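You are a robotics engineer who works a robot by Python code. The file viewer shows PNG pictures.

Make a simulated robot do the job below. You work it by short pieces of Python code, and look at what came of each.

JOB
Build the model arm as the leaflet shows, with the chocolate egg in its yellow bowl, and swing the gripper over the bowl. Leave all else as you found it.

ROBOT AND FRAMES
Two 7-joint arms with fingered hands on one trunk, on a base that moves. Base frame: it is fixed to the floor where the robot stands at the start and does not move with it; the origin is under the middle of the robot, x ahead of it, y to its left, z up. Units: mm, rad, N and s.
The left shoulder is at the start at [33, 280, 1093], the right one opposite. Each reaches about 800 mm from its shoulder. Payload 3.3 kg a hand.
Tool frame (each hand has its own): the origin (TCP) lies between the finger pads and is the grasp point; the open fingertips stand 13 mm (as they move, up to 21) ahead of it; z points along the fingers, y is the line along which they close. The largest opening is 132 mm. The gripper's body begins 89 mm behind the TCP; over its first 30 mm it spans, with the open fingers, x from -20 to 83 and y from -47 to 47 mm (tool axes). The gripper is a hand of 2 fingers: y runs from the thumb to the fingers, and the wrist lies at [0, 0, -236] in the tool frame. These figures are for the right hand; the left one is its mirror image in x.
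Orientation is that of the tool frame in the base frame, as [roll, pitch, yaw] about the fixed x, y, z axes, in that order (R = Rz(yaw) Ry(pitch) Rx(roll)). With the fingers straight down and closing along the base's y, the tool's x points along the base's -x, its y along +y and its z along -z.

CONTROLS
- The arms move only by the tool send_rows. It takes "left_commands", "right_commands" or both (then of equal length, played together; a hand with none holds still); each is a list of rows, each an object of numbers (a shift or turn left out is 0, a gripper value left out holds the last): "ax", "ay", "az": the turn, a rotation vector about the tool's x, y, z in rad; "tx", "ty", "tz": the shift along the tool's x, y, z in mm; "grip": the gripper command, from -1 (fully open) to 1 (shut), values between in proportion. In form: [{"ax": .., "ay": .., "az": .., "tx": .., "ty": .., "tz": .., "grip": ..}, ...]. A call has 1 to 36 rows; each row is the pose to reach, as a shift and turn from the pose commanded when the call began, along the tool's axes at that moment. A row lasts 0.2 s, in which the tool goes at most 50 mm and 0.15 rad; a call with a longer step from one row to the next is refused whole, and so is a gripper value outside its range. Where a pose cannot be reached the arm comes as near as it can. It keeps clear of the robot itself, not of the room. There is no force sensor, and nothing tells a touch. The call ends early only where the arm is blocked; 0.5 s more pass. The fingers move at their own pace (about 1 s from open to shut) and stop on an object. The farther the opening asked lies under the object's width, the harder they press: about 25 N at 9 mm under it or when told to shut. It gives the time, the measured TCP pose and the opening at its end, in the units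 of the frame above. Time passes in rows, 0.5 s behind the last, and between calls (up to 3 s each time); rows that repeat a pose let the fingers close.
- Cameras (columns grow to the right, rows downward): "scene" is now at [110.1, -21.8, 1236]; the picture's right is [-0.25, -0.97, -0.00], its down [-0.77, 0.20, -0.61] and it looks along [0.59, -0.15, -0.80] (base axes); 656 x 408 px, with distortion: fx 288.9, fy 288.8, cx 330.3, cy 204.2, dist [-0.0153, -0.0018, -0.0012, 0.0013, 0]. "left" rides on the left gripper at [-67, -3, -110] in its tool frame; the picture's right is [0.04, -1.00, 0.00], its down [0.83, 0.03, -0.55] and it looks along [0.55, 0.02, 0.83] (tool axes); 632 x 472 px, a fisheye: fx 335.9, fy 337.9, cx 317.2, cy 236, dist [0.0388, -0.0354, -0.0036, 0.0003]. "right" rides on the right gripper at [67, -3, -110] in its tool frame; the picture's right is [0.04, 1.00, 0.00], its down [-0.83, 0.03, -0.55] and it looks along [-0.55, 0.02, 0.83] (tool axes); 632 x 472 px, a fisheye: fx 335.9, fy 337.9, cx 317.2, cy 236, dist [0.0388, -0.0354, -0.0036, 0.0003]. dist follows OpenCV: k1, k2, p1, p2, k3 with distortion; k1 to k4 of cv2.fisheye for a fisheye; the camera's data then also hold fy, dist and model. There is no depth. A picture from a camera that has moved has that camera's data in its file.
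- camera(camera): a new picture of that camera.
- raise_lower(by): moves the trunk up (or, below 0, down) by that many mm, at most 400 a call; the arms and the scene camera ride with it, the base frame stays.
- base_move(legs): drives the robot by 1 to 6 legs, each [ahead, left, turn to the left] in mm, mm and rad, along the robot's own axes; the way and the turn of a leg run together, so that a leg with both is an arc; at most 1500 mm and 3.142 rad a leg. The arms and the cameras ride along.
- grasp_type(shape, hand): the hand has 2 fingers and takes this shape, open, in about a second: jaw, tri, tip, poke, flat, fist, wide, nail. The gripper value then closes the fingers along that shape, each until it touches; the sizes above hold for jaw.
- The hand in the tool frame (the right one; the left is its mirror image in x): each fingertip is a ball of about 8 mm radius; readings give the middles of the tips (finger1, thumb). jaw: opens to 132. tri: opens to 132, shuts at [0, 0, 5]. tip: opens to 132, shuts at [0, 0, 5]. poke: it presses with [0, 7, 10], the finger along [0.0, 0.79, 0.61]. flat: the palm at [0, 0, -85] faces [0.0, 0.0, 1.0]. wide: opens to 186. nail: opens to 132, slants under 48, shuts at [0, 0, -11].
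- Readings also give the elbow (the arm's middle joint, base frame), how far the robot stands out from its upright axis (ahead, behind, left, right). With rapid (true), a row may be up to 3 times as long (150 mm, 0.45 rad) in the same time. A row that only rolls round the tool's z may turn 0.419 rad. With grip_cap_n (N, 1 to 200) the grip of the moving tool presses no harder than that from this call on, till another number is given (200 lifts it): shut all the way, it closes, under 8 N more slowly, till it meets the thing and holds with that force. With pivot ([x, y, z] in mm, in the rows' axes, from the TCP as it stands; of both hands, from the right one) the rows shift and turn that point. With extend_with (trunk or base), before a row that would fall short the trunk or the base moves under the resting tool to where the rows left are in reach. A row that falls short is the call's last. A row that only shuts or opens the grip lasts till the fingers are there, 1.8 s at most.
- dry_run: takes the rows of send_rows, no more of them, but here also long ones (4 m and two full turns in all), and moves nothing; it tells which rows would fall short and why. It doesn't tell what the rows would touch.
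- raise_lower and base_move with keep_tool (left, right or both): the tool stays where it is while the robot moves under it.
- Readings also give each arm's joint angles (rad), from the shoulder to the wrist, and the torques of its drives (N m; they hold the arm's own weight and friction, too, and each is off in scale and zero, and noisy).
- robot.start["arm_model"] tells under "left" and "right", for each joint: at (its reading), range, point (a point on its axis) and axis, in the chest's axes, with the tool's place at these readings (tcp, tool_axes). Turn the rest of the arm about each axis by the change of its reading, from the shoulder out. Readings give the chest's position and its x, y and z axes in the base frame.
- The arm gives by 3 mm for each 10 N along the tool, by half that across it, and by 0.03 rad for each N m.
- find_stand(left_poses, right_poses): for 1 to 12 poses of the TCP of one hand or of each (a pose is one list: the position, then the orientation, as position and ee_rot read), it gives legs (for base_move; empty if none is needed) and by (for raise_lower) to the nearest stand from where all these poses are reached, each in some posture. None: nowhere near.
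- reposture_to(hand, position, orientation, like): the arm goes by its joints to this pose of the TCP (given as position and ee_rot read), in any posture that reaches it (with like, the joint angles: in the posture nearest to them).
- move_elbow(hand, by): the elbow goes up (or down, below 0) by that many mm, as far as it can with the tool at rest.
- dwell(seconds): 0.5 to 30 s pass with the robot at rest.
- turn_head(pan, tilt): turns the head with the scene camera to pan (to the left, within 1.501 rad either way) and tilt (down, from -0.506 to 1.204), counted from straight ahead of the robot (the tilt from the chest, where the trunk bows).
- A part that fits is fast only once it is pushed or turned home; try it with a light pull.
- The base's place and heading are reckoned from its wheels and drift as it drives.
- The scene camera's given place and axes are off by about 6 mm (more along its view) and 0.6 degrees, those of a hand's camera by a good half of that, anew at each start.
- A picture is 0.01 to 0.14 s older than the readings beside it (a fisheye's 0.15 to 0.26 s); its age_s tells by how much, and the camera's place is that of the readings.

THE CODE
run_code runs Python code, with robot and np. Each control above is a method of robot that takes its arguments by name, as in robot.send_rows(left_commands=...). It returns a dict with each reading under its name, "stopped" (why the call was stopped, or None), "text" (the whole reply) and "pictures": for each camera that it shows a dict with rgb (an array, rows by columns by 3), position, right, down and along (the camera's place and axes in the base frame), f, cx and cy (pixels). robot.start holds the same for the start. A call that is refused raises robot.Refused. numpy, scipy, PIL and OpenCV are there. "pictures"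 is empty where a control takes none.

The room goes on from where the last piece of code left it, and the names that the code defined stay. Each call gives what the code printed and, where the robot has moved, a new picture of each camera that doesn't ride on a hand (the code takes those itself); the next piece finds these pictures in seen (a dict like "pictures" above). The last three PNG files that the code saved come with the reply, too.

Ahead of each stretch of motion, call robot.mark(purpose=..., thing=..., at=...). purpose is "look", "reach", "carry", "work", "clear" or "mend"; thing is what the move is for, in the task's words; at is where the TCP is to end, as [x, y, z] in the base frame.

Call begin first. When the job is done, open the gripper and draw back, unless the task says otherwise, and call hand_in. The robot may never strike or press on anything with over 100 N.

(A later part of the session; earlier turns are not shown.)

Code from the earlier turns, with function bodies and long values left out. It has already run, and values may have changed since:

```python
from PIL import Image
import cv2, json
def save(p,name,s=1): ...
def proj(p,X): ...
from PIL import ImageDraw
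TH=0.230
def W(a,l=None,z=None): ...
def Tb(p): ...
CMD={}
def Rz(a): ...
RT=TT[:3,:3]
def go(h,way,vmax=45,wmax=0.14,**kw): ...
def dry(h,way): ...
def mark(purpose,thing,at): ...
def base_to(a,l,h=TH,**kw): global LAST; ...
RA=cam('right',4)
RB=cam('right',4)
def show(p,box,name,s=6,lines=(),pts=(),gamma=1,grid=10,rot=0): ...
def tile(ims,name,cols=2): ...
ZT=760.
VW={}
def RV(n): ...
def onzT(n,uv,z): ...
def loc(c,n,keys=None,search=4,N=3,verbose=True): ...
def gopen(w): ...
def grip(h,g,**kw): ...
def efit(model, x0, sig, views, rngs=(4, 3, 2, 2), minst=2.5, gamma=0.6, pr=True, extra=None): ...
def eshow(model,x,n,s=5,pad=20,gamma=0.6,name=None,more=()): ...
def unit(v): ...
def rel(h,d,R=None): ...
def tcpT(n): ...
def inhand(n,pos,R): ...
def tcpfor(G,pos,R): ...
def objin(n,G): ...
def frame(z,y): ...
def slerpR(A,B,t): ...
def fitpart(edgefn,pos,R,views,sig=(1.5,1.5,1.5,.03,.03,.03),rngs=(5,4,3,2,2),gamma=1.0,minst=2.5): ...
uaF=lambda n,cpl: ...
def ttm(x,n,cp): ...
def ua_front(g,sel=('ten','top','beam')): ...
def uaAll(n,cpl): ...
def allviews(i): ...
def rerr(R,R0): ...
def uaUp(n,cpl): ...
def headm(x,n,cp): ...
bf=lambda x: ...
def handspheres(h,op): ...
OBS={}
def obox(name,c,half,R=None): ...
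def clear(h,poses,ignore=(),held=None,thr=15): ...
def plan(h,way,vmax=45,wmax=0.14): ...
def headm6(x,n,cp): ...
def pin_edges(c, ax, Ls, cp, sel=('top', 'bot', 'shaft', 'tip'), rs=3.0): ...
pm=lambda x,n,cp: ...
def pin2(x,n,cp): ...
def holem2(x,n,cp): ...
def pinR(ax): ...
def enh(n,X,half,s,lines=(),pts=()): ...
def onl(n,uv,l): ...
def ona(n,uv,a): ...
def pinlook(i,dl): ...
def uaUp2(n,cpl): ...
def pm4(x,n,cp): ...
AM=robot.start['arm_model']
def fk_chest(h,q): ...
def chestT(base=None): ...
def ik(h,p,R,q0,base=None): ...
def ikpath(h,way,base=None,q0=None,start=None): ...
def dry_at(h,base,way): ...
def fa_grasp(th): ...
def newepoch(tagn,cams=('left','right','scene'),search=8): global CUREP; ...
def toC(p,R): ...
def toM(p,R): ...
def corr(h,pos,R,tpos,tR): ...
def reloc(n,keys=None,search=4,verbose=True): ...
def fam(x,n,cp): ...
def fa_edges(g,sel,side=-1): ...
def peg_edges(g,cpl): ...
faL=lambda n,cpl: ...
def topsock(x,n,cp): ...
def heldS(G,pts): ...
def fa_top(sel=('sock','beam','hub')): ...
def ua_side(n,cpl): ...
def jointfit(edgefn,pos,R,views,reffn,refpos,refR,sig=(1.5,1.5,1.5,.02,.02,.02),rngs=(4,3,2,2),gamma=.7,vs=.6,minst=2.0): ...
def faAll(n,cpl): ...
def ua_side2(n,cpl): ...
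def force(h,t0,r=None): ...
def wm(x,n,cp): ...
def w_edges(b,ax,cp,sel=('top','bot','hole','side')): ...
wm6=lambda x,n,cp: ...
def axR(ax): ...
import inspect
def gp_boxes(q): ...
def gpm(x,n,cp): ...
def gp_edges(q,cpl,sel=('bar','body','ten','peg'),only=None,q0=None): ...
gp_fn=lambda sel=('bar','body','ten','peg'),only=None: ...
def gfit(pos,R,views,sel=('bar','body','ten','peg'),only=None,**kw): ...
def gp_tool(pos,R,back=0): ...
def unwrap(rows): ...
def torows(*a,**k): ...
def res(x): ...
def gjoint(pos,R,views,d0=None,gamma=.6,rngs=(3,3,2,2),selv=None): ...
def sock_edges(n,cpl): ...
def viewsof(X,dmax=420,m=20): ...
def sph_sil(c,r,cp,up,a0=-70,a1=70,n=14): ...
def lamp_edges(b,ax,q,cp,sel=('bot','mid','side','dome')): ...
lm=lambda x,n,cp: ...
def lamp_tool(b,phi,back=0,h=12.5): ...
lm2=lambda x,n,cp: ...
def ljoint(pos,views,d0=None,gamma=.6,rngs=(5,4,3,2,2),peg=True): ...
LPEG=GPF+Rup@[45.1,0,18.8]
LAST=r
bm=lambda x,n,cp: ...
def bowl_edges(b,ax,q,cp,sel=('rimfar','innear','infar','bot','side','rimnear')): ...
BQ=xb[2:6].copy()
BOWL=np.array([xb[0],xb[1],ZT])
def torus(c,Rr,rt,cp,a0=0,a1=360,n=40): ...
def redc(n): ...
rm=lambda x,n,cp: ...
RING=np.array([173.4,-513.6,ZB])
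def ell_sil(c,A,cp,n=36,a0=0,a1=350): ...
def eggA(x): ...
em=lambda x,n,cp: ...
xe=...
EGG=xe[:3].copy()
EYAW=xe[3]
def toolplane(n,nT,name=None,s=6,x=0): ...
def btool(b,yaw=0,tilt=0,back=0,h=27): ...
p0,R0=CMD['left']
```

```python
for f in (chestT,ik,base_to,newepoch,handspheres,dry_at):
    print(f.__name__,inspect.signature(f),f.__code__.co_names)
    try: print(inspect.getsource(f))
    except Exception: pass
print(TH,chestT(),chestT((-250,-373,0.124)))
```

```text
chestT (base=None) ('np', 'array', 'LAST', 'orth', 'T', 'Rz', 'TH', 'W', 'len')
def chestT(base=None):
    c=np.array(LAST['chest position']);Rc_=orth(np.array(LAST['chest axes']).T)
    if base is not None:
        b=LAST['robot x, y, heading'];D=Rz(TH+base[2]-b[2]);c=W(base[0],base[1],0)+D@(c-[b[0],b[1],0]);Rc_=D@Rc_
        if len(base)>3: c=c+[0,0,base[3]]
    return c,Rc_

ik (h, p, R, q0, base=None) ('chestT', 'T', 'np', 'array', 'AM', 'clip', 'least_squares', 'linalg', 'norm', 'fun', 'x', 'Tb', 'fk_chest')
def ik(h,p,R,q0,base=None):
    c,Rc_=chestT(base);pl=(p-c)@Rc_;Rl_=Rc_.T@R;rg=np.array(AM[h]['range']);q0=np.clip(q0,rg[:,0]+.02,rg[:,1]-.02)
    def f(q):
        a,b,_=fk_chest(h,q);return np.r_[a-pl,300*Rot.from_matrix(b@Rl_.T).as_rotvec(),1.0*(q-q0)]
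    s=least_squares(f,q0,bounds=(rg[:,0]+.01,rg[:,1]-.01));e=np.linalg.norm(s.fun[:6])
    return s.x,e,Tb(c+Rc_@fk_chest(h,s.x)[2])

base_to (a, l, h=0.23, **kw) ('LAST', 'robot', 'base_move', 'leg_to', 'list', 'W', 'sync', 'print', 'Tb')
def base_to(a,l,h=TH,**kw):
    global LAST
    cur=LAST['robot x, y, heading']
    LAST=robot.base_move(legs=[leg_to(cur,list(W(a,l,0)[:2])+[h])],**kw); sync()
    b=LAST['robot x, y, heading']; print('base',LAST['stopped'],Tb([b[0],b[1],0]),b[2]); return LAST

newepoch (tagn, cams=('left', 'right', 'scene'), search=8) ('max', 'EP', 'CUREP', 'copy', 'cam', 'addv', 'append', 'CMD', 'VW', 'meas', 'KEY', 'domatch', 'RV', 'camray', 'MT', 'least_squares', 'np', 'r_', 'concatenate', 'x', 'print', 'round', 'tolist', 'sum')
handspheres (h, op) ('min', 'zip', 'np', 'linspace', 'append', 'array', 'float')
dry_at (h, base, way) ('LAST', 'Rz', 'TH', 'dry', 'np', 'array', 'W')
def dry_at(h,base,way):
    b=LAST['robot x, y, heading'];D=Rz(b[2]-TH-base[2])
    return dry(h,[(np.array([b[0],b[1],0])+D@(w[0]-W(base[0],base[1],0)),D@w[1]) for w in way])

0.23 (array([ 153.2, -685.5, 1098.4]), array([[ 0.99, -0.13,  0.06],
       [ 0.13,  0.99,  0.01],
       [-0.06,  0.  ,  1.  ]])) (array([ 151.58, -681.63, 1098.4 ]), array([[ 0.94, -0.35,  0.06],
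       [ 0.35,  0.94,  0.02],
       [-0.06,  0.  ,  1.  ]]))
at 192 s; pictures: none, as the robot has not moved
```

```python
rgL=np.array(AM['left']['range'])
def boxd(P,names=None):
    best=(1e9,None)
    for k,(c,R,hf) in ((k,v[:3]) for k,v in OBS.items()):
        if names and k not in names: continue
        d=np.linalg.norm(np.maximum(np.abs((P-c)@R)-hf,0),axis=-1).min()
        if d<best[0]: best=(d,k)
    return best
def score(way,base,q0=None,start=None,n=3,pr=False):
    q=np.array(LAST['left_joint angles']) if q0 is None else q0; worst=0;mg=9;cl=(1e9,None);prev=start;wj=None
    for w in way:
        for t in (np.linspace(0,1,n+1)[1:] if prev is not None else [1]):
            p=w[0] if prev is None else prev[0]+(w[0]-prev[0])*t; R=w[1] if prev is None else slerpR(prev[1],w[1],t)
            q,e,el=ik('left',p,R,q,base); worst=max(worst,e); m=np.minimum(q-rgL[:,0],rgL[:,1]-q)
            if m.min()<mg: mg=m.min();wj=(int(m.argmin())+1,Tb(p).round().tolist())
            wr=Tb(p-R[:,2]*236); d=boxd(wr+np.linspace(0,1,8)[:,None]*(el-wr))
            if d[0]<cl[0]: cl=d
        prev=w
        if pr: print(Tb(p).round(),q.round(2),round(e,1),el.round())
    return round(worst,1),round(mg,2),wj,(round(cl[0]),cl[1])
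def wayB(t_,yp,yr):
    return [btool(BOWL+[0,-60,190],yp,t_),btool(BOWL,yp,t_),btool(BOWL+[20,-30,120],yp,t_),btool(np.array([135,-290,1015.]),(yp+yr)/2,t_),btool(np.array([145,-389,1020.]),yr,t_),btool(np.array([165,-490,1010.]),yr,t_),btool(RING+[0,0,120],yr,t_),btool(RING,yr,t_)]
for l in(-480,-540,-600):
    for hd in(-6,-20):
        for dz in(0,90):
            print(l,hd,dz,score(wayB(0,0,0),(-255,l,np.radians(hd),dz)))
```

```text
-480 -6 0 (np.float64(0.0), np.float64(0.01), (5, [98.0, -192.0, 983.0]), (106, 'lamp'))
-480 -6 90 (np.float64(0.0), np.float64(0.01), (5, [134.0, -290.0, 1046.0]), (114, 'lamp'))
-480 -20 0 (np.float64(25.2), np.float64(0.01), (1, [98.0, -192.0, 983.0]), (118, 'fhub'))
-480 -20 90 (np.float64(4.5), np.float64(0.01), (4, [98.0, -192.0, 983.0]), (121, 'fhub'))
-540 -6 0 (np.float64(0.0), np.float64(0.01), (5, [98.0, -192.0, 983.0]), (116, 'lamp'))
-540 -6 90 (np.float64(0.0), np.float64(0.01), (5, [98.0, -192.0, 983.0]), (121, 'fhub'))
-540 -20 0 (np.float64(71.9), np.float64(0.01), (3, [98.0, -172.0, 920.0]), (119, 'fhub'))
-540 -20 90 (np.float64(89.7), np.float64(0.01), (3, [98.0, -192.0, 983.0]), (114, 'fhub'))
-600 -6 0 (np.float64(16.6), np.float64(0.01), (3, [98.0, -192.0, 983.0]), (119, 'fhub'))
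-600 -6 90 (np.float64(0.0), np.float64(0.01), (3, [98.0, -152.0, 856.0]), (122, 'fhub'))
-600 -20 0 (np.float64(118.8), np.float64(0.01), (1, [98.0, -192.0, 983.0]), (109, 'fhub'))
-600 -20 90 (np.float64(96.9), np.float64(0.01), (3, [98.0, -192.0, 983.0]), (119, 'fhub'))
at 192 s; pictures: none, as the robot has not moved
```

```python
TTC3=np.array([172.7,-388.85,0])
def etool(c,yaw,tilt=0,back=0,up=4):
    Rt=frame(Rz(yaw)@[0,-np.sin(tilt),-np.cos(tilt)],Rz(yaw)@[-1,0,0]); return W(c+[0,0,up])-Rt@np.array([0,0.3,4.3+back]),Rt
def stool(ang,y0,back=0,r=80,z=962):
    Rt=frame([0,0,-1],Rz(y0+ang)@[-1,0,0]); return W(TTC3+Rz(ang)@[-r,0,0]+[0,0,z])-Rt@np.array([0,0,4.3+back]),Rt
def wayE(t_,yr):
    yp=EYAW+np.pi/2
    return [etool(np.array([180,-330,1050.]),yp,t_),etool(EGG+[0,0,120],yp,t_),etool(EGG,yp,t_),etool(EGG+[0,0,150],yp,t_),etool(np.array([185,-320,1025.]),(yp+yr)/2,t_),etool(np.array([175,-470,1025.]),yr,t_),etool(RING+[0,0,33],yr,t_)]
def wayS(y0): return [stool(0,y0,70)]+[stool(a,y0) for a in np.radians([0,30,60,90])]+[stool(np.pi/2,y0,90)]
for base in [(-255,-480,-6,0),(-255,-510,-6,0),(-255,-510,-6,70),(-255,-540,0,0),(-255,-540,0,70)]:
    b=(base[0],base[1],np.radians(base[2]),base[3]);print(base)
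    for t_ in (0,12): print('  bowl',t_,score(wayB(np.radians(t_),0,0),b)); 
    for t_ in (0,12): print('  egg',t_,score(wayE(np.radians(t_),np.radians(10)),b))
    for y0 in(-90,90): print('  swing',y0,score(wayS(np.radians(y0)),b))
```

```text
(-255, -480, -6, 0)
  bowl 0 (np.float64(0.0), np.float64(0.01), (5, [98.0, -192.0, 983.0]), (106, 'lamp'))
  bowl 12 (np.float64(0.0), np.float64(0.01), (5, [98.0, -191.0, 983.0]), (80, 'fhub'))
  egg 0 (np.float64(0.0), np.float64(0.07), (2, [174.0, -514.0, 817.0]), (115, 'lamp'))
  egg 12 (np.float64(0.0), np.float64(0.02), (5, [180.0, -329.0, 1058.0]), (89, 'fhub'))
  swing -90 (np.float64(0.0), np.float64(0.07), (2, [173.0, -469.0, 1056.0]), (183, 'lamp'))
  swing 90 (np.float64(0.0), np.float64(0.01), (5, [133.0, -458.0, 966.0]), (183, 'lamp'))
(-255, -510, -6, 0)
  bowl 0 (np.float64(0.0), np.float64(0.01), (5, [98.0, -192.0, 983.0]), (112, 'lamp'))
  bowl 12 (np.float64(0.0), np.float64(0.01), (5, [98.0, -191.0, 983.0]), (81, 'fhub'))
  egg 0 (np.float64(0.0), np.float64(0.02), (5, [180.0, -330.0, 1058.0]), (119, 'lamp'))
  egg 12 (np.float64(0.0), np.float64(0.01), (5, [180.0, -329.0, 1058.0]), (89, 'fhub'))
  swing -90 (np.float64(0.0), np.float64(0.17), (2, [173.0, -469.0, 1056.0]), (183, 'lamp'))
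  swing 90 (np.float64(0.0), np.float64(0.01), (5, [146.0, -462.0, 966.0]), (183, 'lamp'))
(-255, -510, -6, 70)
  bowl 0 (np.float64(0.0), np.float64(0.01), (5, [98.0, -192.0, 983.0]), (119, 'fhub'))
  bowl 12 (np.float64(0.0), np.float64(0.01), (5, [98.0, -191.0, 983.0]), (81, 'fhub'))
  egg 0 (np.float64(0.0), np.float64(0.01), (5, [180.0, -330.0, 1058.0]), (126, 'fhub'))
  egg 12 (np.float64(0.0), np.float64(0.08), (5, [180.0, -329.0, 1058.0]), (89, 'fhub'))
  swing -90 (np.float64(0.0), np.float64(0.08), (5, [173.0, -469.0, 1056.0]), (183, 'lamp'))
  swing 90 (np.float64(0.0), np.float64(0.01), (5, [159.0, -465.0, 966.0]), (183, 'lamp'))
(-255, -540, 0, 0)
  bowl 0 (np.float64(0.0), np.float64(0.01), (5, [98.0, -192.0, 983.0]), (106, 'lamp'))
  bowl 12 (np.float64(0.0), np.float64(0.01), (5, [98.0, -191.0, 983.0]), (81, 'fhub'))
  egg 0 (np.float64(0.0), np.float64(0.01), (3, [215.0, -198.0, 906.0]), (117, 'lamp'))
  egg 12 (np.float64(0.0), np.float64(0.05), (5, [180.0, -329.0, 1058.0]), (89, 'fhub'))
  swing -90 (np.float64(0.0), np.float64(0.11), (2, [173.0, -469.0, 1056.0]), (183, 'lamp'))
  swing 90 (np.float64(0.0), np.float64(0.01), (5, [93.0, -389.0, 1036.0]), (183, 'lamp'))
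(-255, -540, 0, 70)
  bowl 0 (np.float64(0.0), np.float64(0.01), (5, [134.0, -290.0, 1046.0]), (114, 'lamp'))
  bowl 12 (np.float64(0.0), np.float64(0.01), (5, [98.0, -191.0, 983.0]), (81, 'fhub'))
  egg 0 (np.float64(0.0), np.float64(0.08), (5, [180.0, -330.0, 1058.0]), (123, 'lamp'))
  egg 12 (np.float64(0.0), np.float64(0.12), (5, [180.0, -329.0, 1058.0]), (89, 'fhub'))
  swing -90 (np.float64(0.0), np.float64(0.13), (5, [173.0, -469.0, 1056.0]), (183, 'lamp'))
  swing 90 (np.float64(0.0), np.float64(0.01), (5, [159.0, -465.0, 966.0]), (183, 'lamp'))
at 192 s; pictures: none, as the robot has not moved
```

```python
save(RV('Sx91'),'a.png',2.5); save(RV('L91'),'b.png',2)
for uv in [(608,268),(560,232),(612,400),(650,300)]: print(uv,onzT('Sx91',uv,0).round())
print('right elbow',Tb(np.array(LAST['right_elbow'])),LAST['stands out'])
NB=(-252,-495,np.radians(-6))
for t_ in (0,10):
    print(t_); dry_at('left',NB,wayB(np.radians(t_),0,0)[3:])
dry_at('left',NB,wayB(0,0,0)[3:]+[btool(RING+[0,0,230])]+wayE(0,np.radians(10))+[etool(RING+[0,0,250],np.radians(10))]+wayS(np.radians(-90)))
```

```text
(608, 268) [  495. -2273.     0.]
(560, 232) [  822. -2292.     0.]
(612, 400) [   -3. -1587.     0.]
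(650, 300) [  267. -2257.     0.]
right elbow [-118.24 -897.99 1205.9 ] [429.0, 310.0, 457.0, 577.0]
0
left hand would fall short: row 4 (row 4: the arm would meet the robot's body; short by 37.0 mm and 0.0 rad; another posture of the arm reaches the last pose; with extend_with the robot looks for a place from which the rows are in reach)
left fingertips at the last pose, as now bent (base frame): [[537.0, -613.0, 803.0], [567.0, -606.0, 804.0]]
10
every row is in reach
left fingertips at the last pose, as now bent (base frame): [[537.0, -613.0, 803.0], [567.0, -606.0, 804.0]]
left hand would fall short: row 4, 6, 7, 14, 15 (row 4: the arm would meet the robot's body; short by 37.0 mm and 0.0 rad; another posture of the arm reaches the last pose; with extend_with the robot looks for a place from which the rows are in reach)
left fingertips at the last pose, as now bent (base frame): [[527.0, -570.0, 1052.0], [557.0, -563.0, 1053.0]]
at 192 s; pictures: scene, a.png, b.png
```

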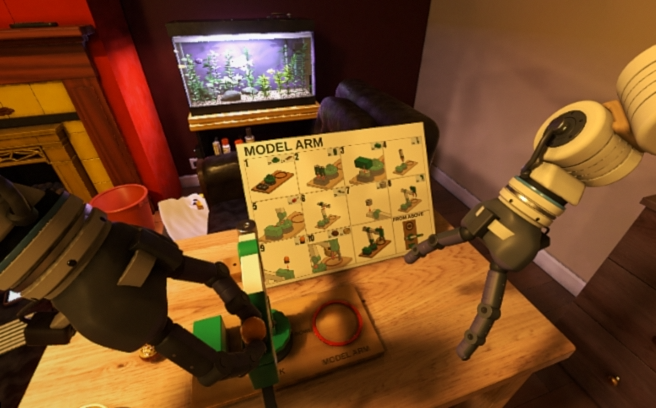

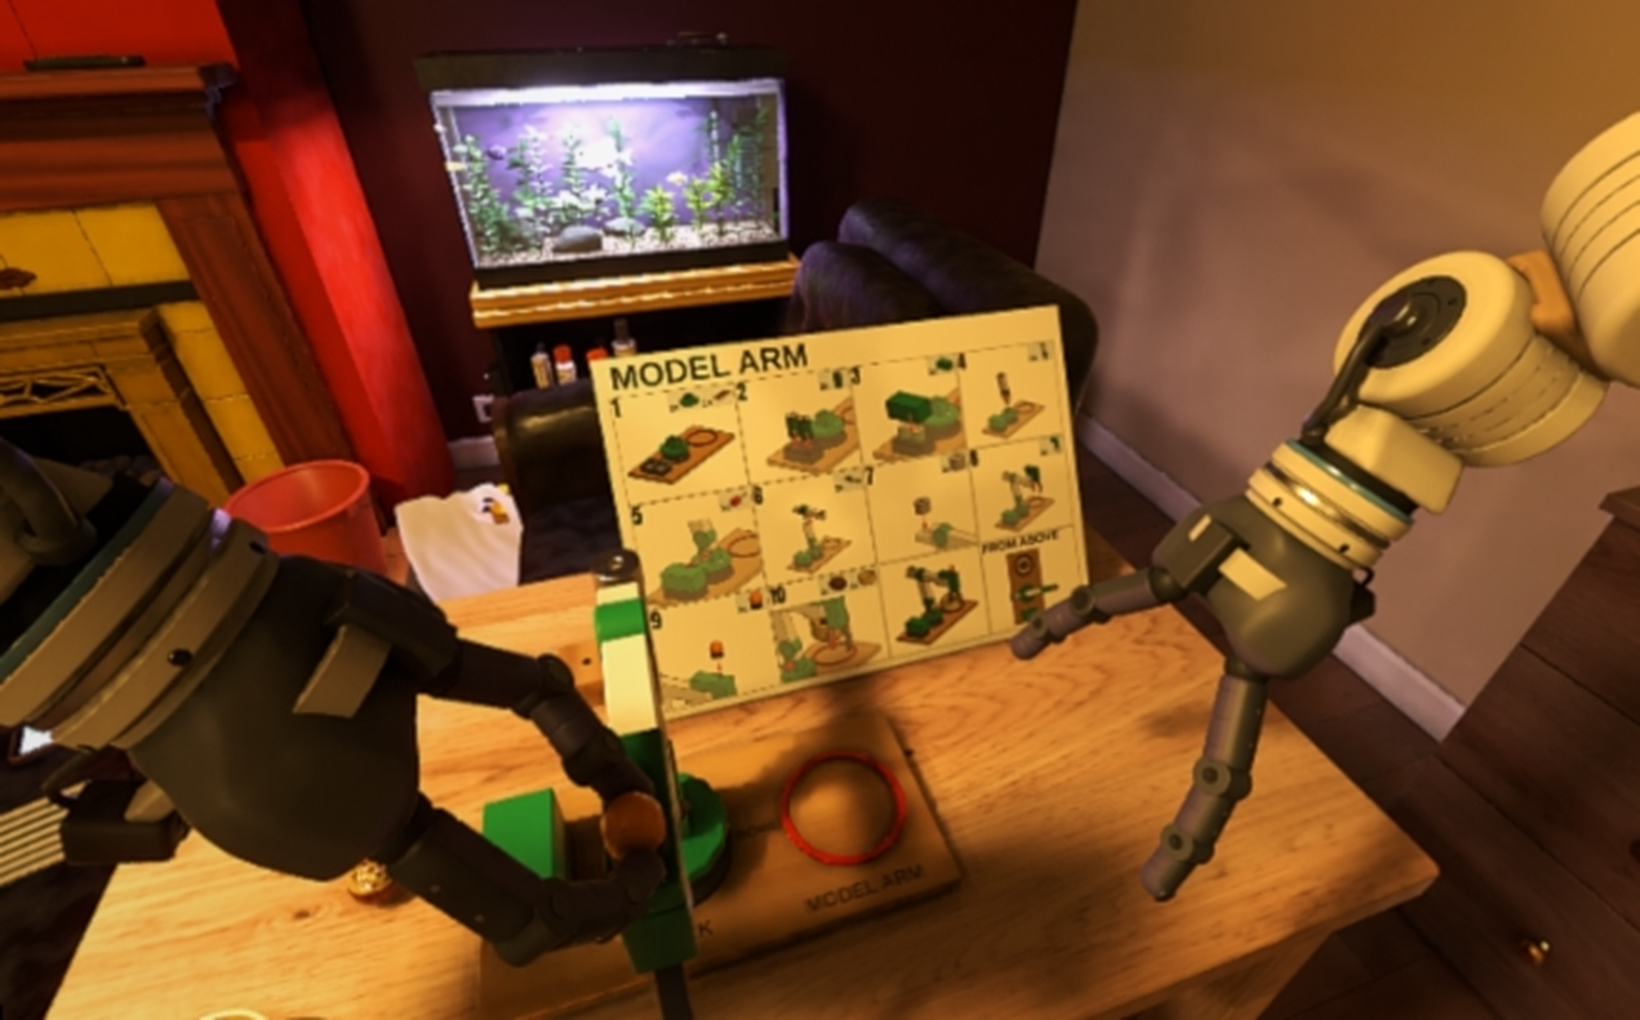

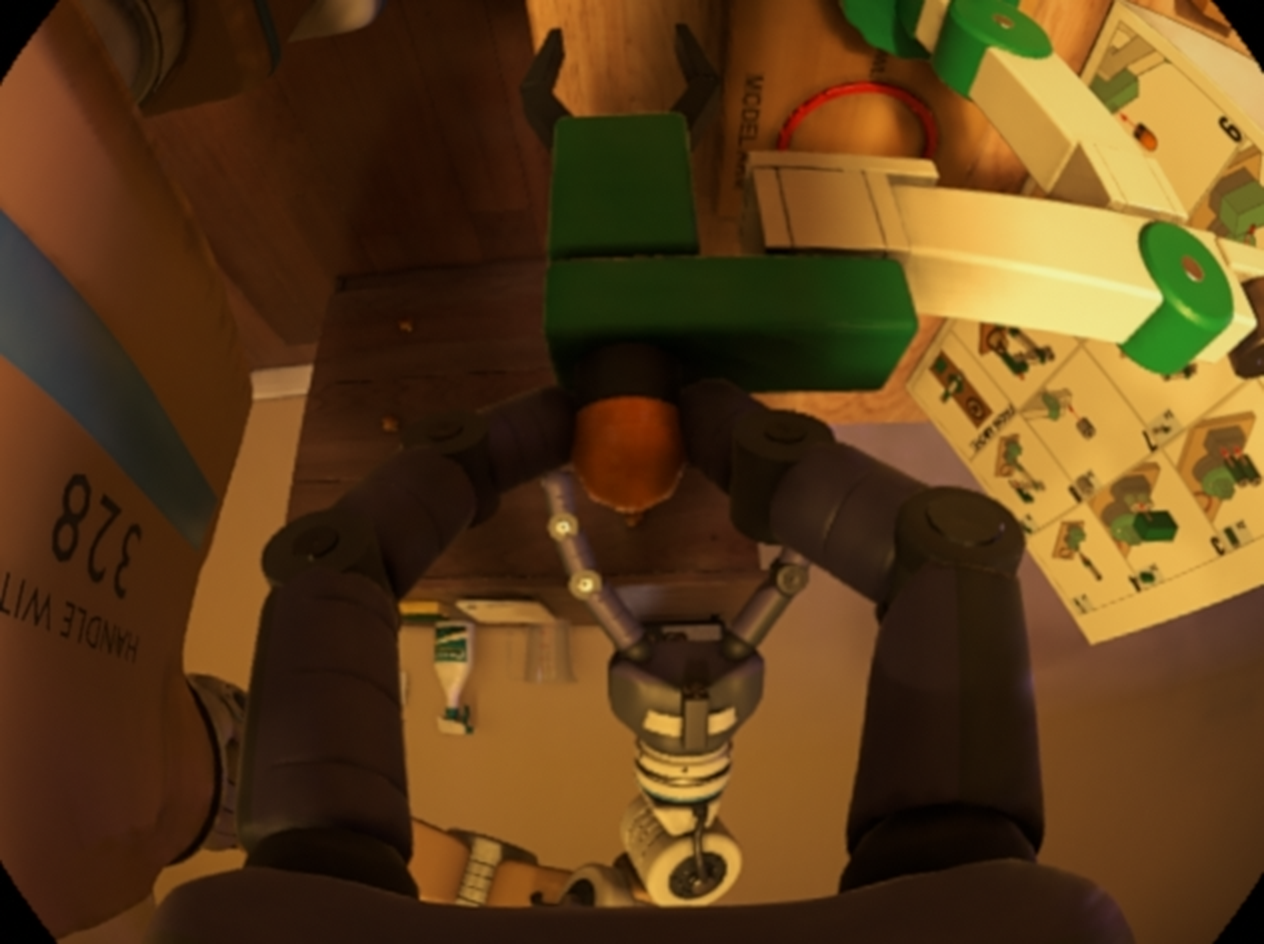

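```python
import io,contextlib
def dq(base,way):
    f=io.StringIO()
    with contextlib.redirect_stdout(f): dry_at('left',base,way)
    return f.getvalue().split('\n')[0][:150]
for l in(-495,-525,-555):
  for hd in(-6,-12):
    NB=(-252,l,np.radians(hd))
    for t_ in (0,8):
        t=np.radians(t_)
        print(l,hd,t_,dq(NB,wayB(t,0,0)[3:]+[btool(RING+[0,0,230],0,t)]+wayE(t,np.radians(10))+[etool(RING+[0,0,250],np.radians(10),t)]+wayS(np.radians(-90))))
```

```text
-495 -6 0 left hand would fall short: row 4, 6, 7, 14, 15 (row 4: the arm would meet the robot's body; short by 37.0 mm and 0.0 rad; another posture of the arm 
-495 -6 8 every row is in reach
-495 -12 0 every row is in reach
-495 -12 8 every row is in reach
-525 -6 0 every row is in reach
-525 -6 8 every row is in reach
-525 -12 0 every row is in reach
-525 -12 8 every row is in reach
-555 -6 0 every row is in reach
-555 -6 8 every row is in reach
-555 -12 0 every row is in reach
-555 -12 8 every row is in reach
at 192 s; pictures: scene
```

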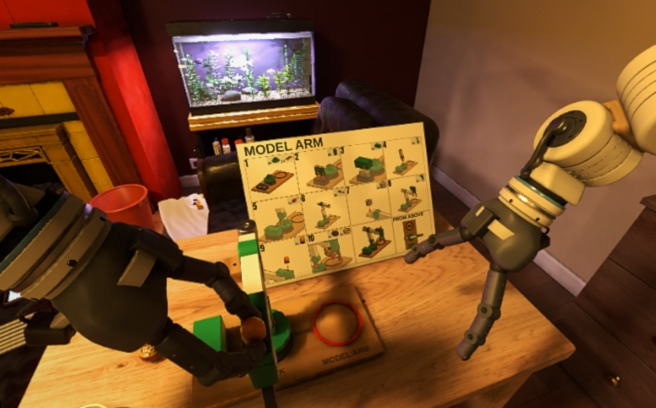

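```python
tb=np.radians(5)
p0,R0=CMD['left']; p0=p0+RT@[0,0,-1.7]
g40=gopen(40);g98=gopen(98)
mark('clear','lamp',p0-R0[:,2]*40)
r=go('left',[(p0,R0,1,10),(p0,R0,g40,10)])
vs=allviews(92)
pre=toC(*btool(BOWL,0,tb,65))
way=[(p0-R0[:,2]*38,R0,g40,20),(W([75,-240,1010]),slerpR(R0,pre[1],.5),gopen(80),45),(pre[0]+RT@[-4,-15,55],pre[1],g98,45),pre+(g98,30)]
clear('left',plan('left',way),thr=30); dry('left',way)
tile([show(RV('L92'),(265,90,465,290),None,4,gamma=.6),show(RV('R92'),(285,330,385,430),None,8,gamma=.6)],'a.png')
```

```text
stopped: None t 192.8
left pos(T) [  46.22 -384.25 1006.  ] err(T) [-0.93  0.42 -0.48] roterr [0.001, 0.0, 0.003] open 40.3 q [2.183, 0.522, -1.496, 2.236, -0.918, 0.332, 0.557]
L92 matches 21 d [ 1.13  0.45 -0.55] [-0.0005, 0.0024, 0.0005]
  tcp map [  47.68 -384.88 1006.91] minus cmd [-0.43  0.44  0.42] rot [0.002, -0.0017, 0.0011]
rows 11 {'gbar': (17.9, 0, 'finger'), 'gpeg': (20.8, 0, 'finger'), 'lamp': (9.0, 0, 'finger')}
every row is in reach
left fingertips at the last pose, as now bent (base frame): [[389.0, -374.0, 852.0], [443.0, -361.0, 853.0]]
at 193 s; pictures: scene, a.png
```

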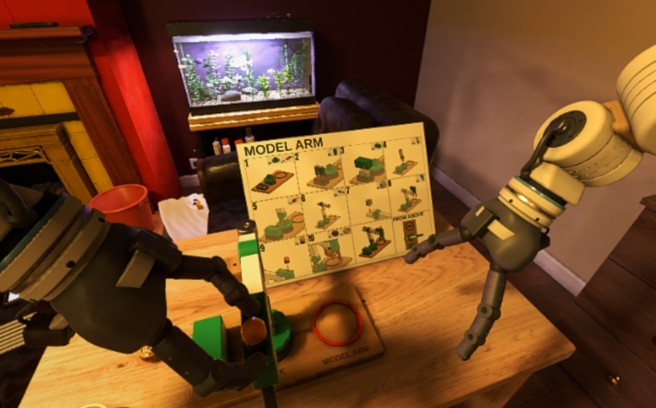

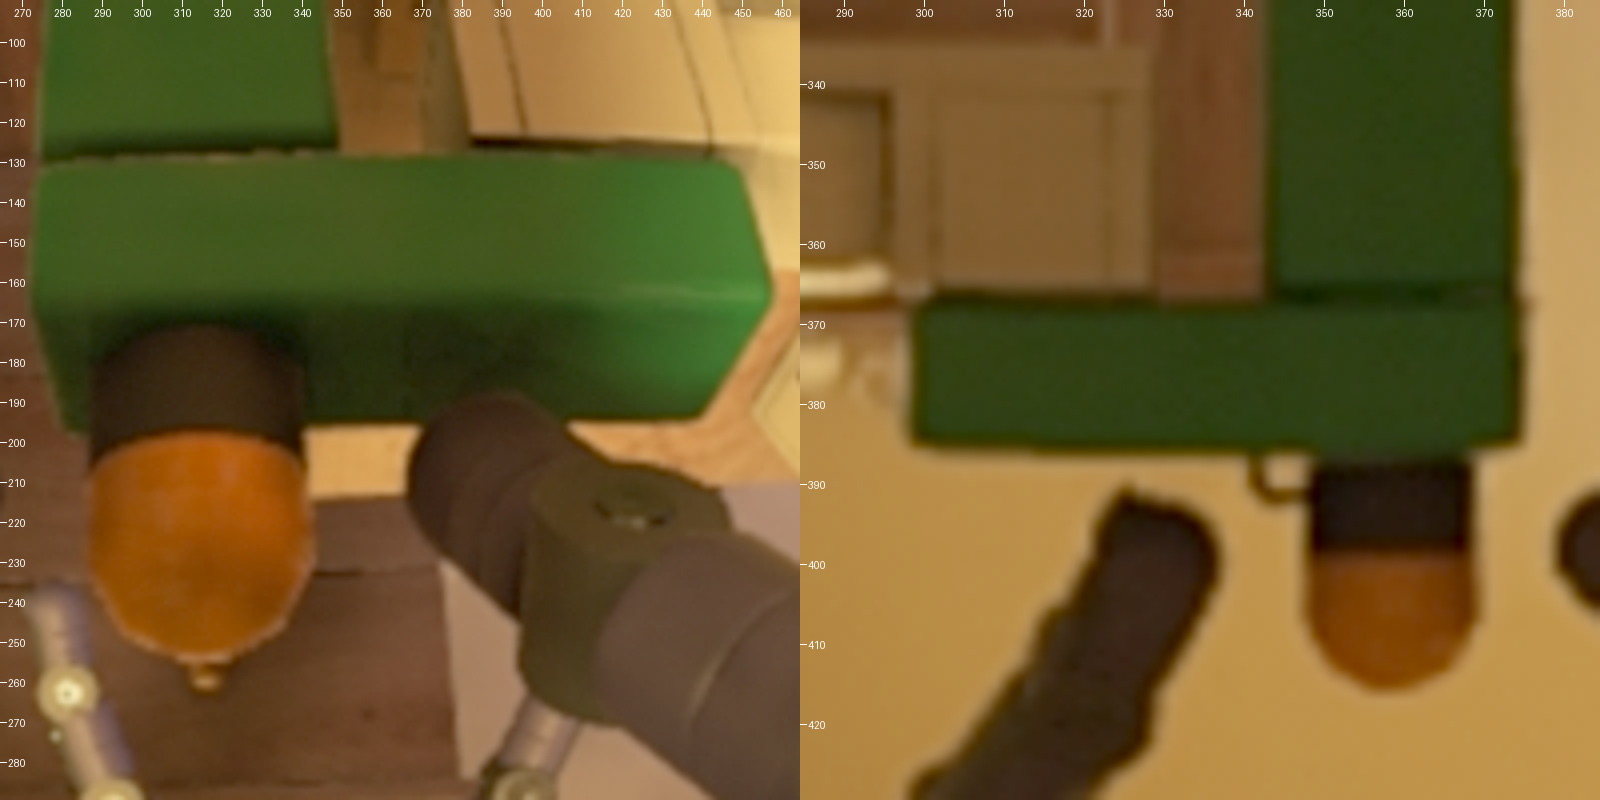

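```python
mark('reach','yellow bowl',toC(*btool(BOWL,0,tb))[0])
r=go('left',way)
loc('left','L93'); VW['L93']['skip']=True
bm1=lambda x,n,cp:bowl_edges(x[:3],unit([x[3],x[4],1]),BQ,cp,('innear','infar','rimnear','rimfar'))
x=efit(bm1,[*BOWL,0,0],[2,2,.5,.005,.005],['L93'],rngs=(3,2,2,1.5),gamma=1.2); print(x[:3]-BOWL)
save(RV('L93'),'b.png',1.5);eshow(bm1,x,'L93',s=4,name='a.png',gamma=1)
```

```text
stopped: None t 196.1
left pos(T) [  97.8  -126.22  856.3 ] err(T) [ 0.89 -0.84 -1.44] roterr [-0.002, 0.001, -0.004] open 98.2 q [2.232, 0.859, -2.065, 2.286, -1.213, 0.279, -0.079]
L93 matches 208 d [ 0.05 -0.63 -0.26] [0.0026, 0.0013, -0.0]
  tcp map [  97.79 -125.17  855.46] minus cmd [ 0.07  0.82 -2.29] rot [-0.0013, -0.0001, -0.0031]
fit [98.65, -131.856, 761.571, 0.001, -0.0] +- [0.171, 0.249, 0.302, 0.004, 0.004] rms 0.42 used 53/60
[-0.06  0.19  0.06]
at 196 s; pictures: scene, b.png, a.png
```

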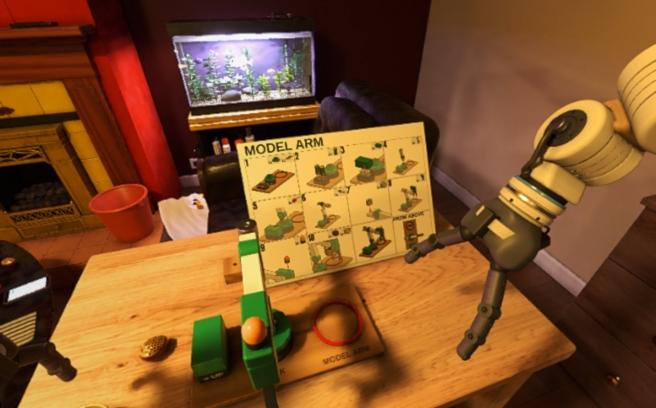

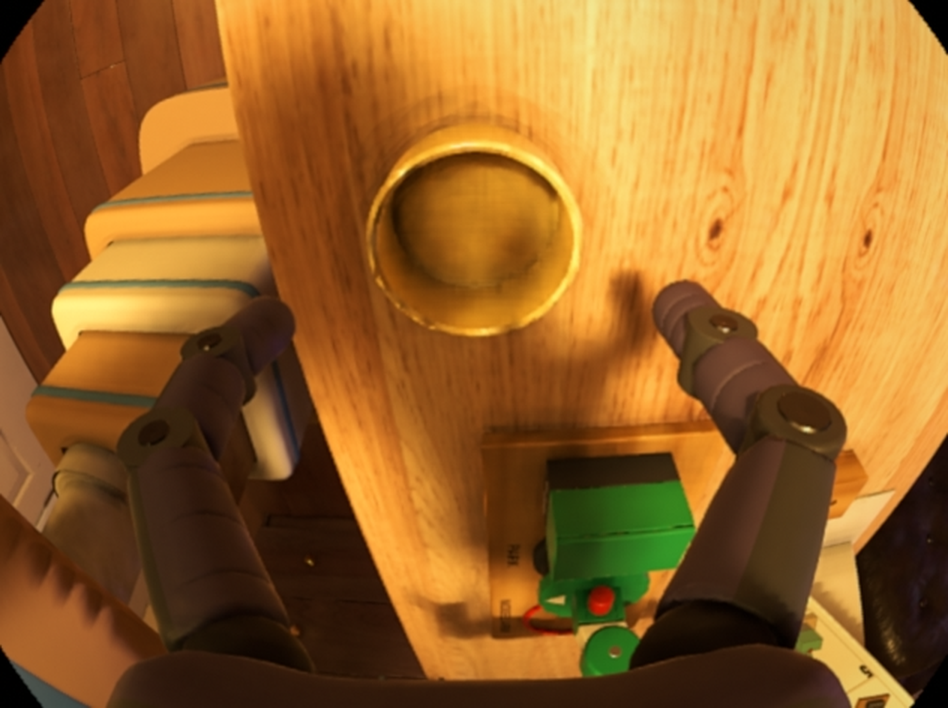

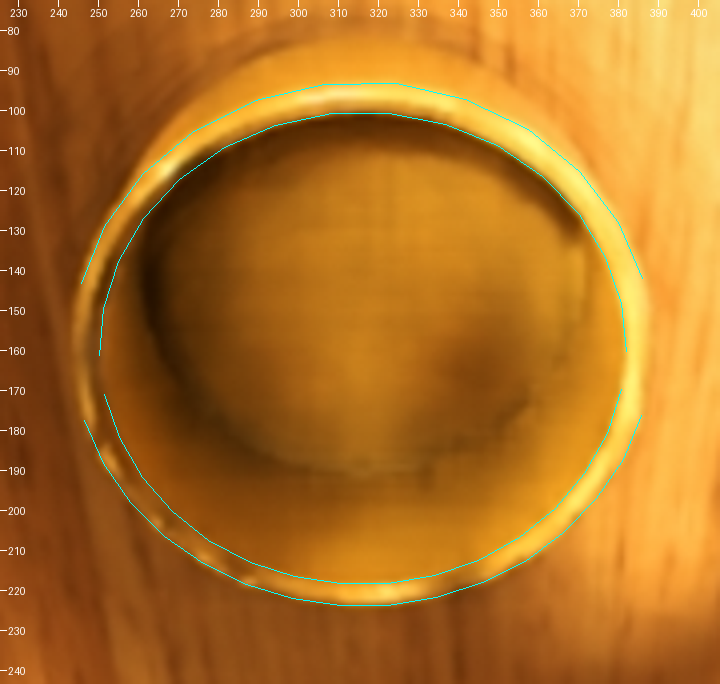

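```python
pc,Rc1=toC(*btool(BOWL,0,tb)); pc=pc+RT@[0,-0.3,1.0]; g94=gopen(94)
r=go('left',[(pc-Rc1[:,2]*15,Rc1,g94,28),(pc,Rc1,g94,10)])
loc('left','L94'); VW['L94']['skip']=True
x=efit(bm1,[*BOWL,0,0],[2,2,.5,.005,.005],['L94'],rngs=(3,2,2,1.5),gamma=1.2)
T_=tcpT('L94'); d_=Tb(T_[:3,3]+T_[:3,:3]@[0,0,4.5])-x[:3]; print('tip mid rel bowl',d_)
if np.abs(d_[:2]).max()<2.5 and 23<d_[2]<31:
    r=grip('left',1,grip_cap_n=15)
    loc('left','L95'); VW['L95']['skip']=True
    x=efit(bm1,[*BOWL,0,0],[2,2,.7,.02,.02],['L95'],rngs=(5,3,2,2,1.5),gamma=1.2); print(x[:3]-BOWL,LAST['left_fingertips'])
    eshow(bm1,x,'L95',s=3,pad=50,name='a.png',gamma=1)
```

```text
stopped: None t 197.3
left pos(T) [  97.34 -131.25  792.6 ] err(T) [ 0.43  0.1  -1.39] roterr [-0.002, 0.002, -0.004] open 90.5 q [2.033, 0.826, -2.11, 2.251, -1.131, 0.07, -0.101]
L94 matches 35 d [-0.1   3.06 -1.74] [0.0005, 0.0015, 0.001]
  tcp map [  96.98 -131.58  795.69] minus cmd [-0.73  0.37  1.7 ] rot [-0.0023, 0.0011, -0.005]
fit [98.72, -131.615, 761.653, -0.001, 0.003] +- [0.149, 0.227, 0.21, 0.004, 0.004] rms 0.45 used 48/60
tip mid rel bowl [-1.74 -0.37 29.56]
stopped: None t 198.9
left pos(T) [  97.54 -131.29  793.  ] err(T) [ 0.63  0.05 -0.99] roterr [-0.002, -0.002, -0.003] open 69.7 q [2.033, 0.827, -2.11, 2.255, -1.131, 0.068, -0.101]
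L95 matches 136 d [-0.87  0.88  0.48] [0.0011, 0.0019, -0.0012]
  tcp map [  96.82 -131.81  792.71] minus cmd [-0.89  0.14 -1.28] rot [-0.0014, -0.0006, -0.0027]
fit [99.018, -131.813, 761.735, 0.006, 0.004] +- [0.181, 0.319, 0.238, 0.006, 0.006] rms 0.43 used 50/60
[0.3  0.23 0.23] [[0.0, 40.4, 4.7], [0.6, -46.0, 4.3]]
at 199 s; pictures: scene, a.png
```

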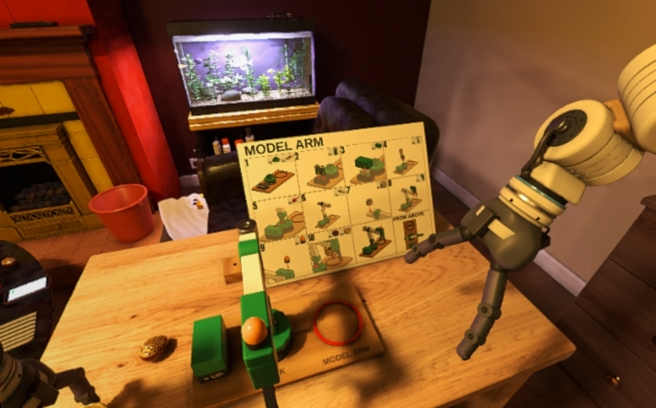

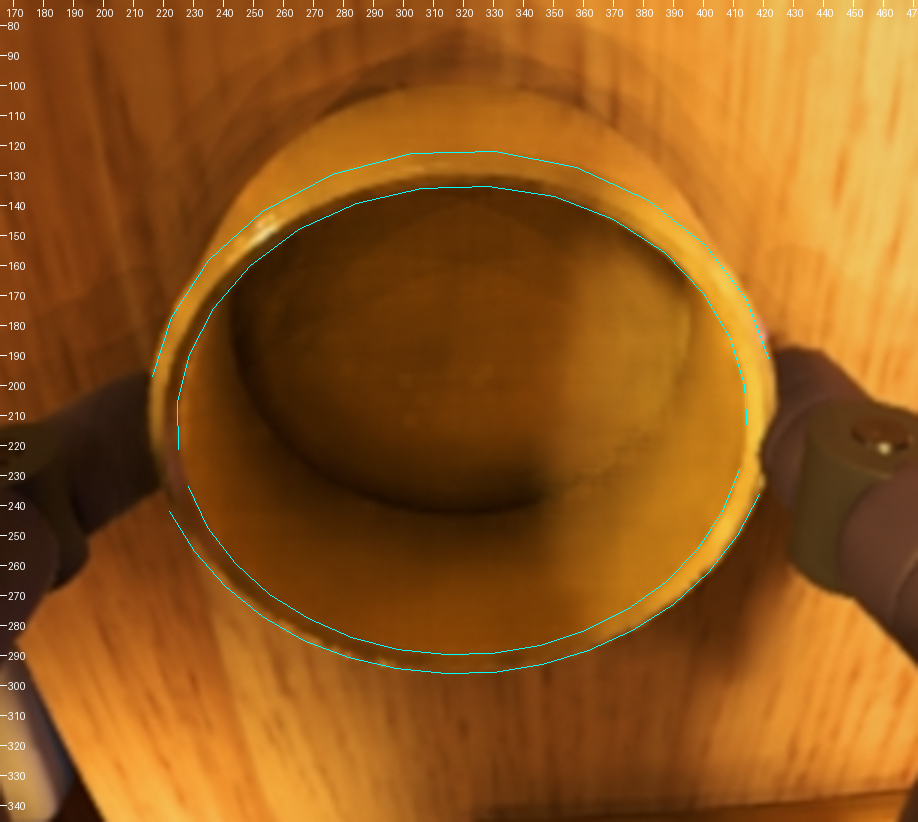

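```python
G=inhand('L95',x[:3]*[1,1,0]+[0,0,ZT],np.eye(3)); OBS.pop('bowl',None)
I3=np.eye(3)
top=toC(*tcpfor(G,np.array([145,-150,1012.]),I3))
way=[rel('left',[0,0,18])+(1,10),top+(1,40)]
dry('left',way)
mark('carry','yellow bowl',toC(*tcpfor(G,RING,I3))[0])
r=go('left',way)
loc('left','L96'); VW['L96']['skip']=True
pb,Rb_=objin('L96',G)
x=efit(bm1,[*pb,0,0],[2,2,2,.03,.03],['L96'],rngs=(5,3,2,2,1.5),gamma=1.2); print(x[:3]-pb,LAST['left_fingertips'])
save(RV('L96'),'a.png',1.5)
```

```text
every row is in reach
left fingertips at the last pose, as now bent (base frame): [[425.0, -390.0, 1038.0], [510.0, -371.0, 1038.0]]
stopped: None t 201.1
left pos(T) [ 142.45 -148.28 1045.4 ] err(T) [0.46 1.14 2.2 ] roterr [-0.002, 0.002, -0.002] open 69.6 q [2.71, 0.532, -2.194, 1.768, -1.342, 0.902, -0.389]
L96 matches 159 d [ 0.13 -0.27 -0.71] [-0.0021, -0.0002, 0.0017]
  tcp map [ 142.83 -149.06 1045.7 ] minus cmd [0.02 0.93 2.5 ] rot [-0.0047, 0.0017, -0.0014]
fit [144.671, -149.172, 1014.225, 0.012, 0.006] +- [0.182, 0.33, 0.254, 0.005, 0.006] rms 0.46 used 55/60
[-0.3   0.05 -0.27] [[0.0, 40.4, 4.7], [0.0, -45.3, 5.0]]
at 201 s; pictures: scene, a.png
```

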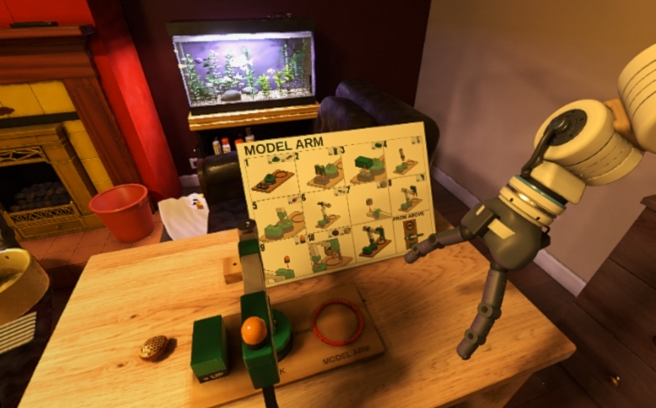

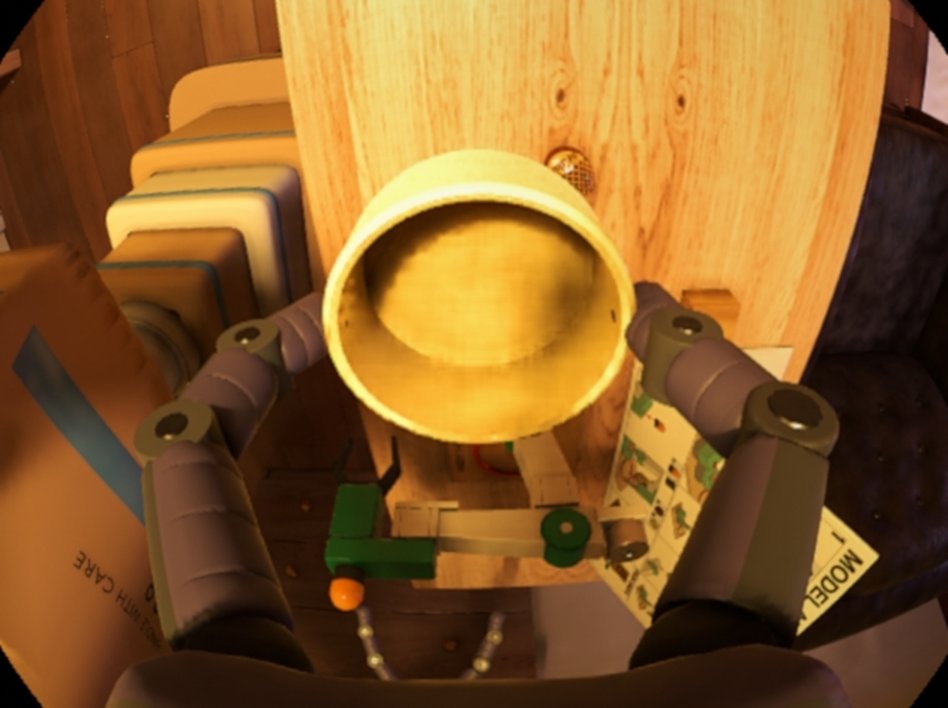

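```python
print('start',Tb([0,0,0]),LAST['stands out'])
seen_b=set()
for n,v in VW.items():
    if n[0]=='S': print(n,Tb(RV(n)['position']).round(),end='; ') if n in('S0','S1','S2','S3','S4','S5','S6','S7') else None
print()
print([k for k in VW][:40])
print('table corner',onzT('Sx91',(575,349),ZT),onzT('Sx91',(440,408),ZT))
robot.camera(camera='right')
a=show(RV('R91'),(330,0,632,280),None,3,gamma=.6,grid=20); b=show(RV('L93'),(0,0,300,340),None,3,gamma=.6,grid=20)
tile([a,b],'a.png')
show(RV('Sx91'),(440,300,656,408),'b.png',6,gamma=.6)
```

```text
start [-224.19  327.74    0.  ] [439.0, 310.0, 481.0, 576.0]
S1 [-188.  217. 1231.]; S2 [-165. -434. 1254.]; S3 [ -48. -399. 1254.]; S4 [ -49. -397. 1254.]; S5 [ -47. -399. 1253.]; S6 [ -48. -399. 1254.]; S7 [ -48. -399. 1255.]; 
['S', 'S1', 'L', 'Rr', 'S2', 'L2', 'R2', 'S3', 'L3', 'L4', 'RA', 'RB', 'S4', 'L5', 'L6', 'L7', 'L8', 'L9', 'L10', 'L11', 'L12', 'L13', 'L14', 'L15', 'L16', 'L17', 'L18', 'L19', 'L20', 'L21', 'L22', 'L23', 'L24', 'L25', 'L26', 'L27', 'S5', 'L28', 'R3', 'L29']
table corner [   7.1  -897.73  761.51] [   0.83 -619.47  761.51]
at 201 s; pictures: a.png, b.png
```

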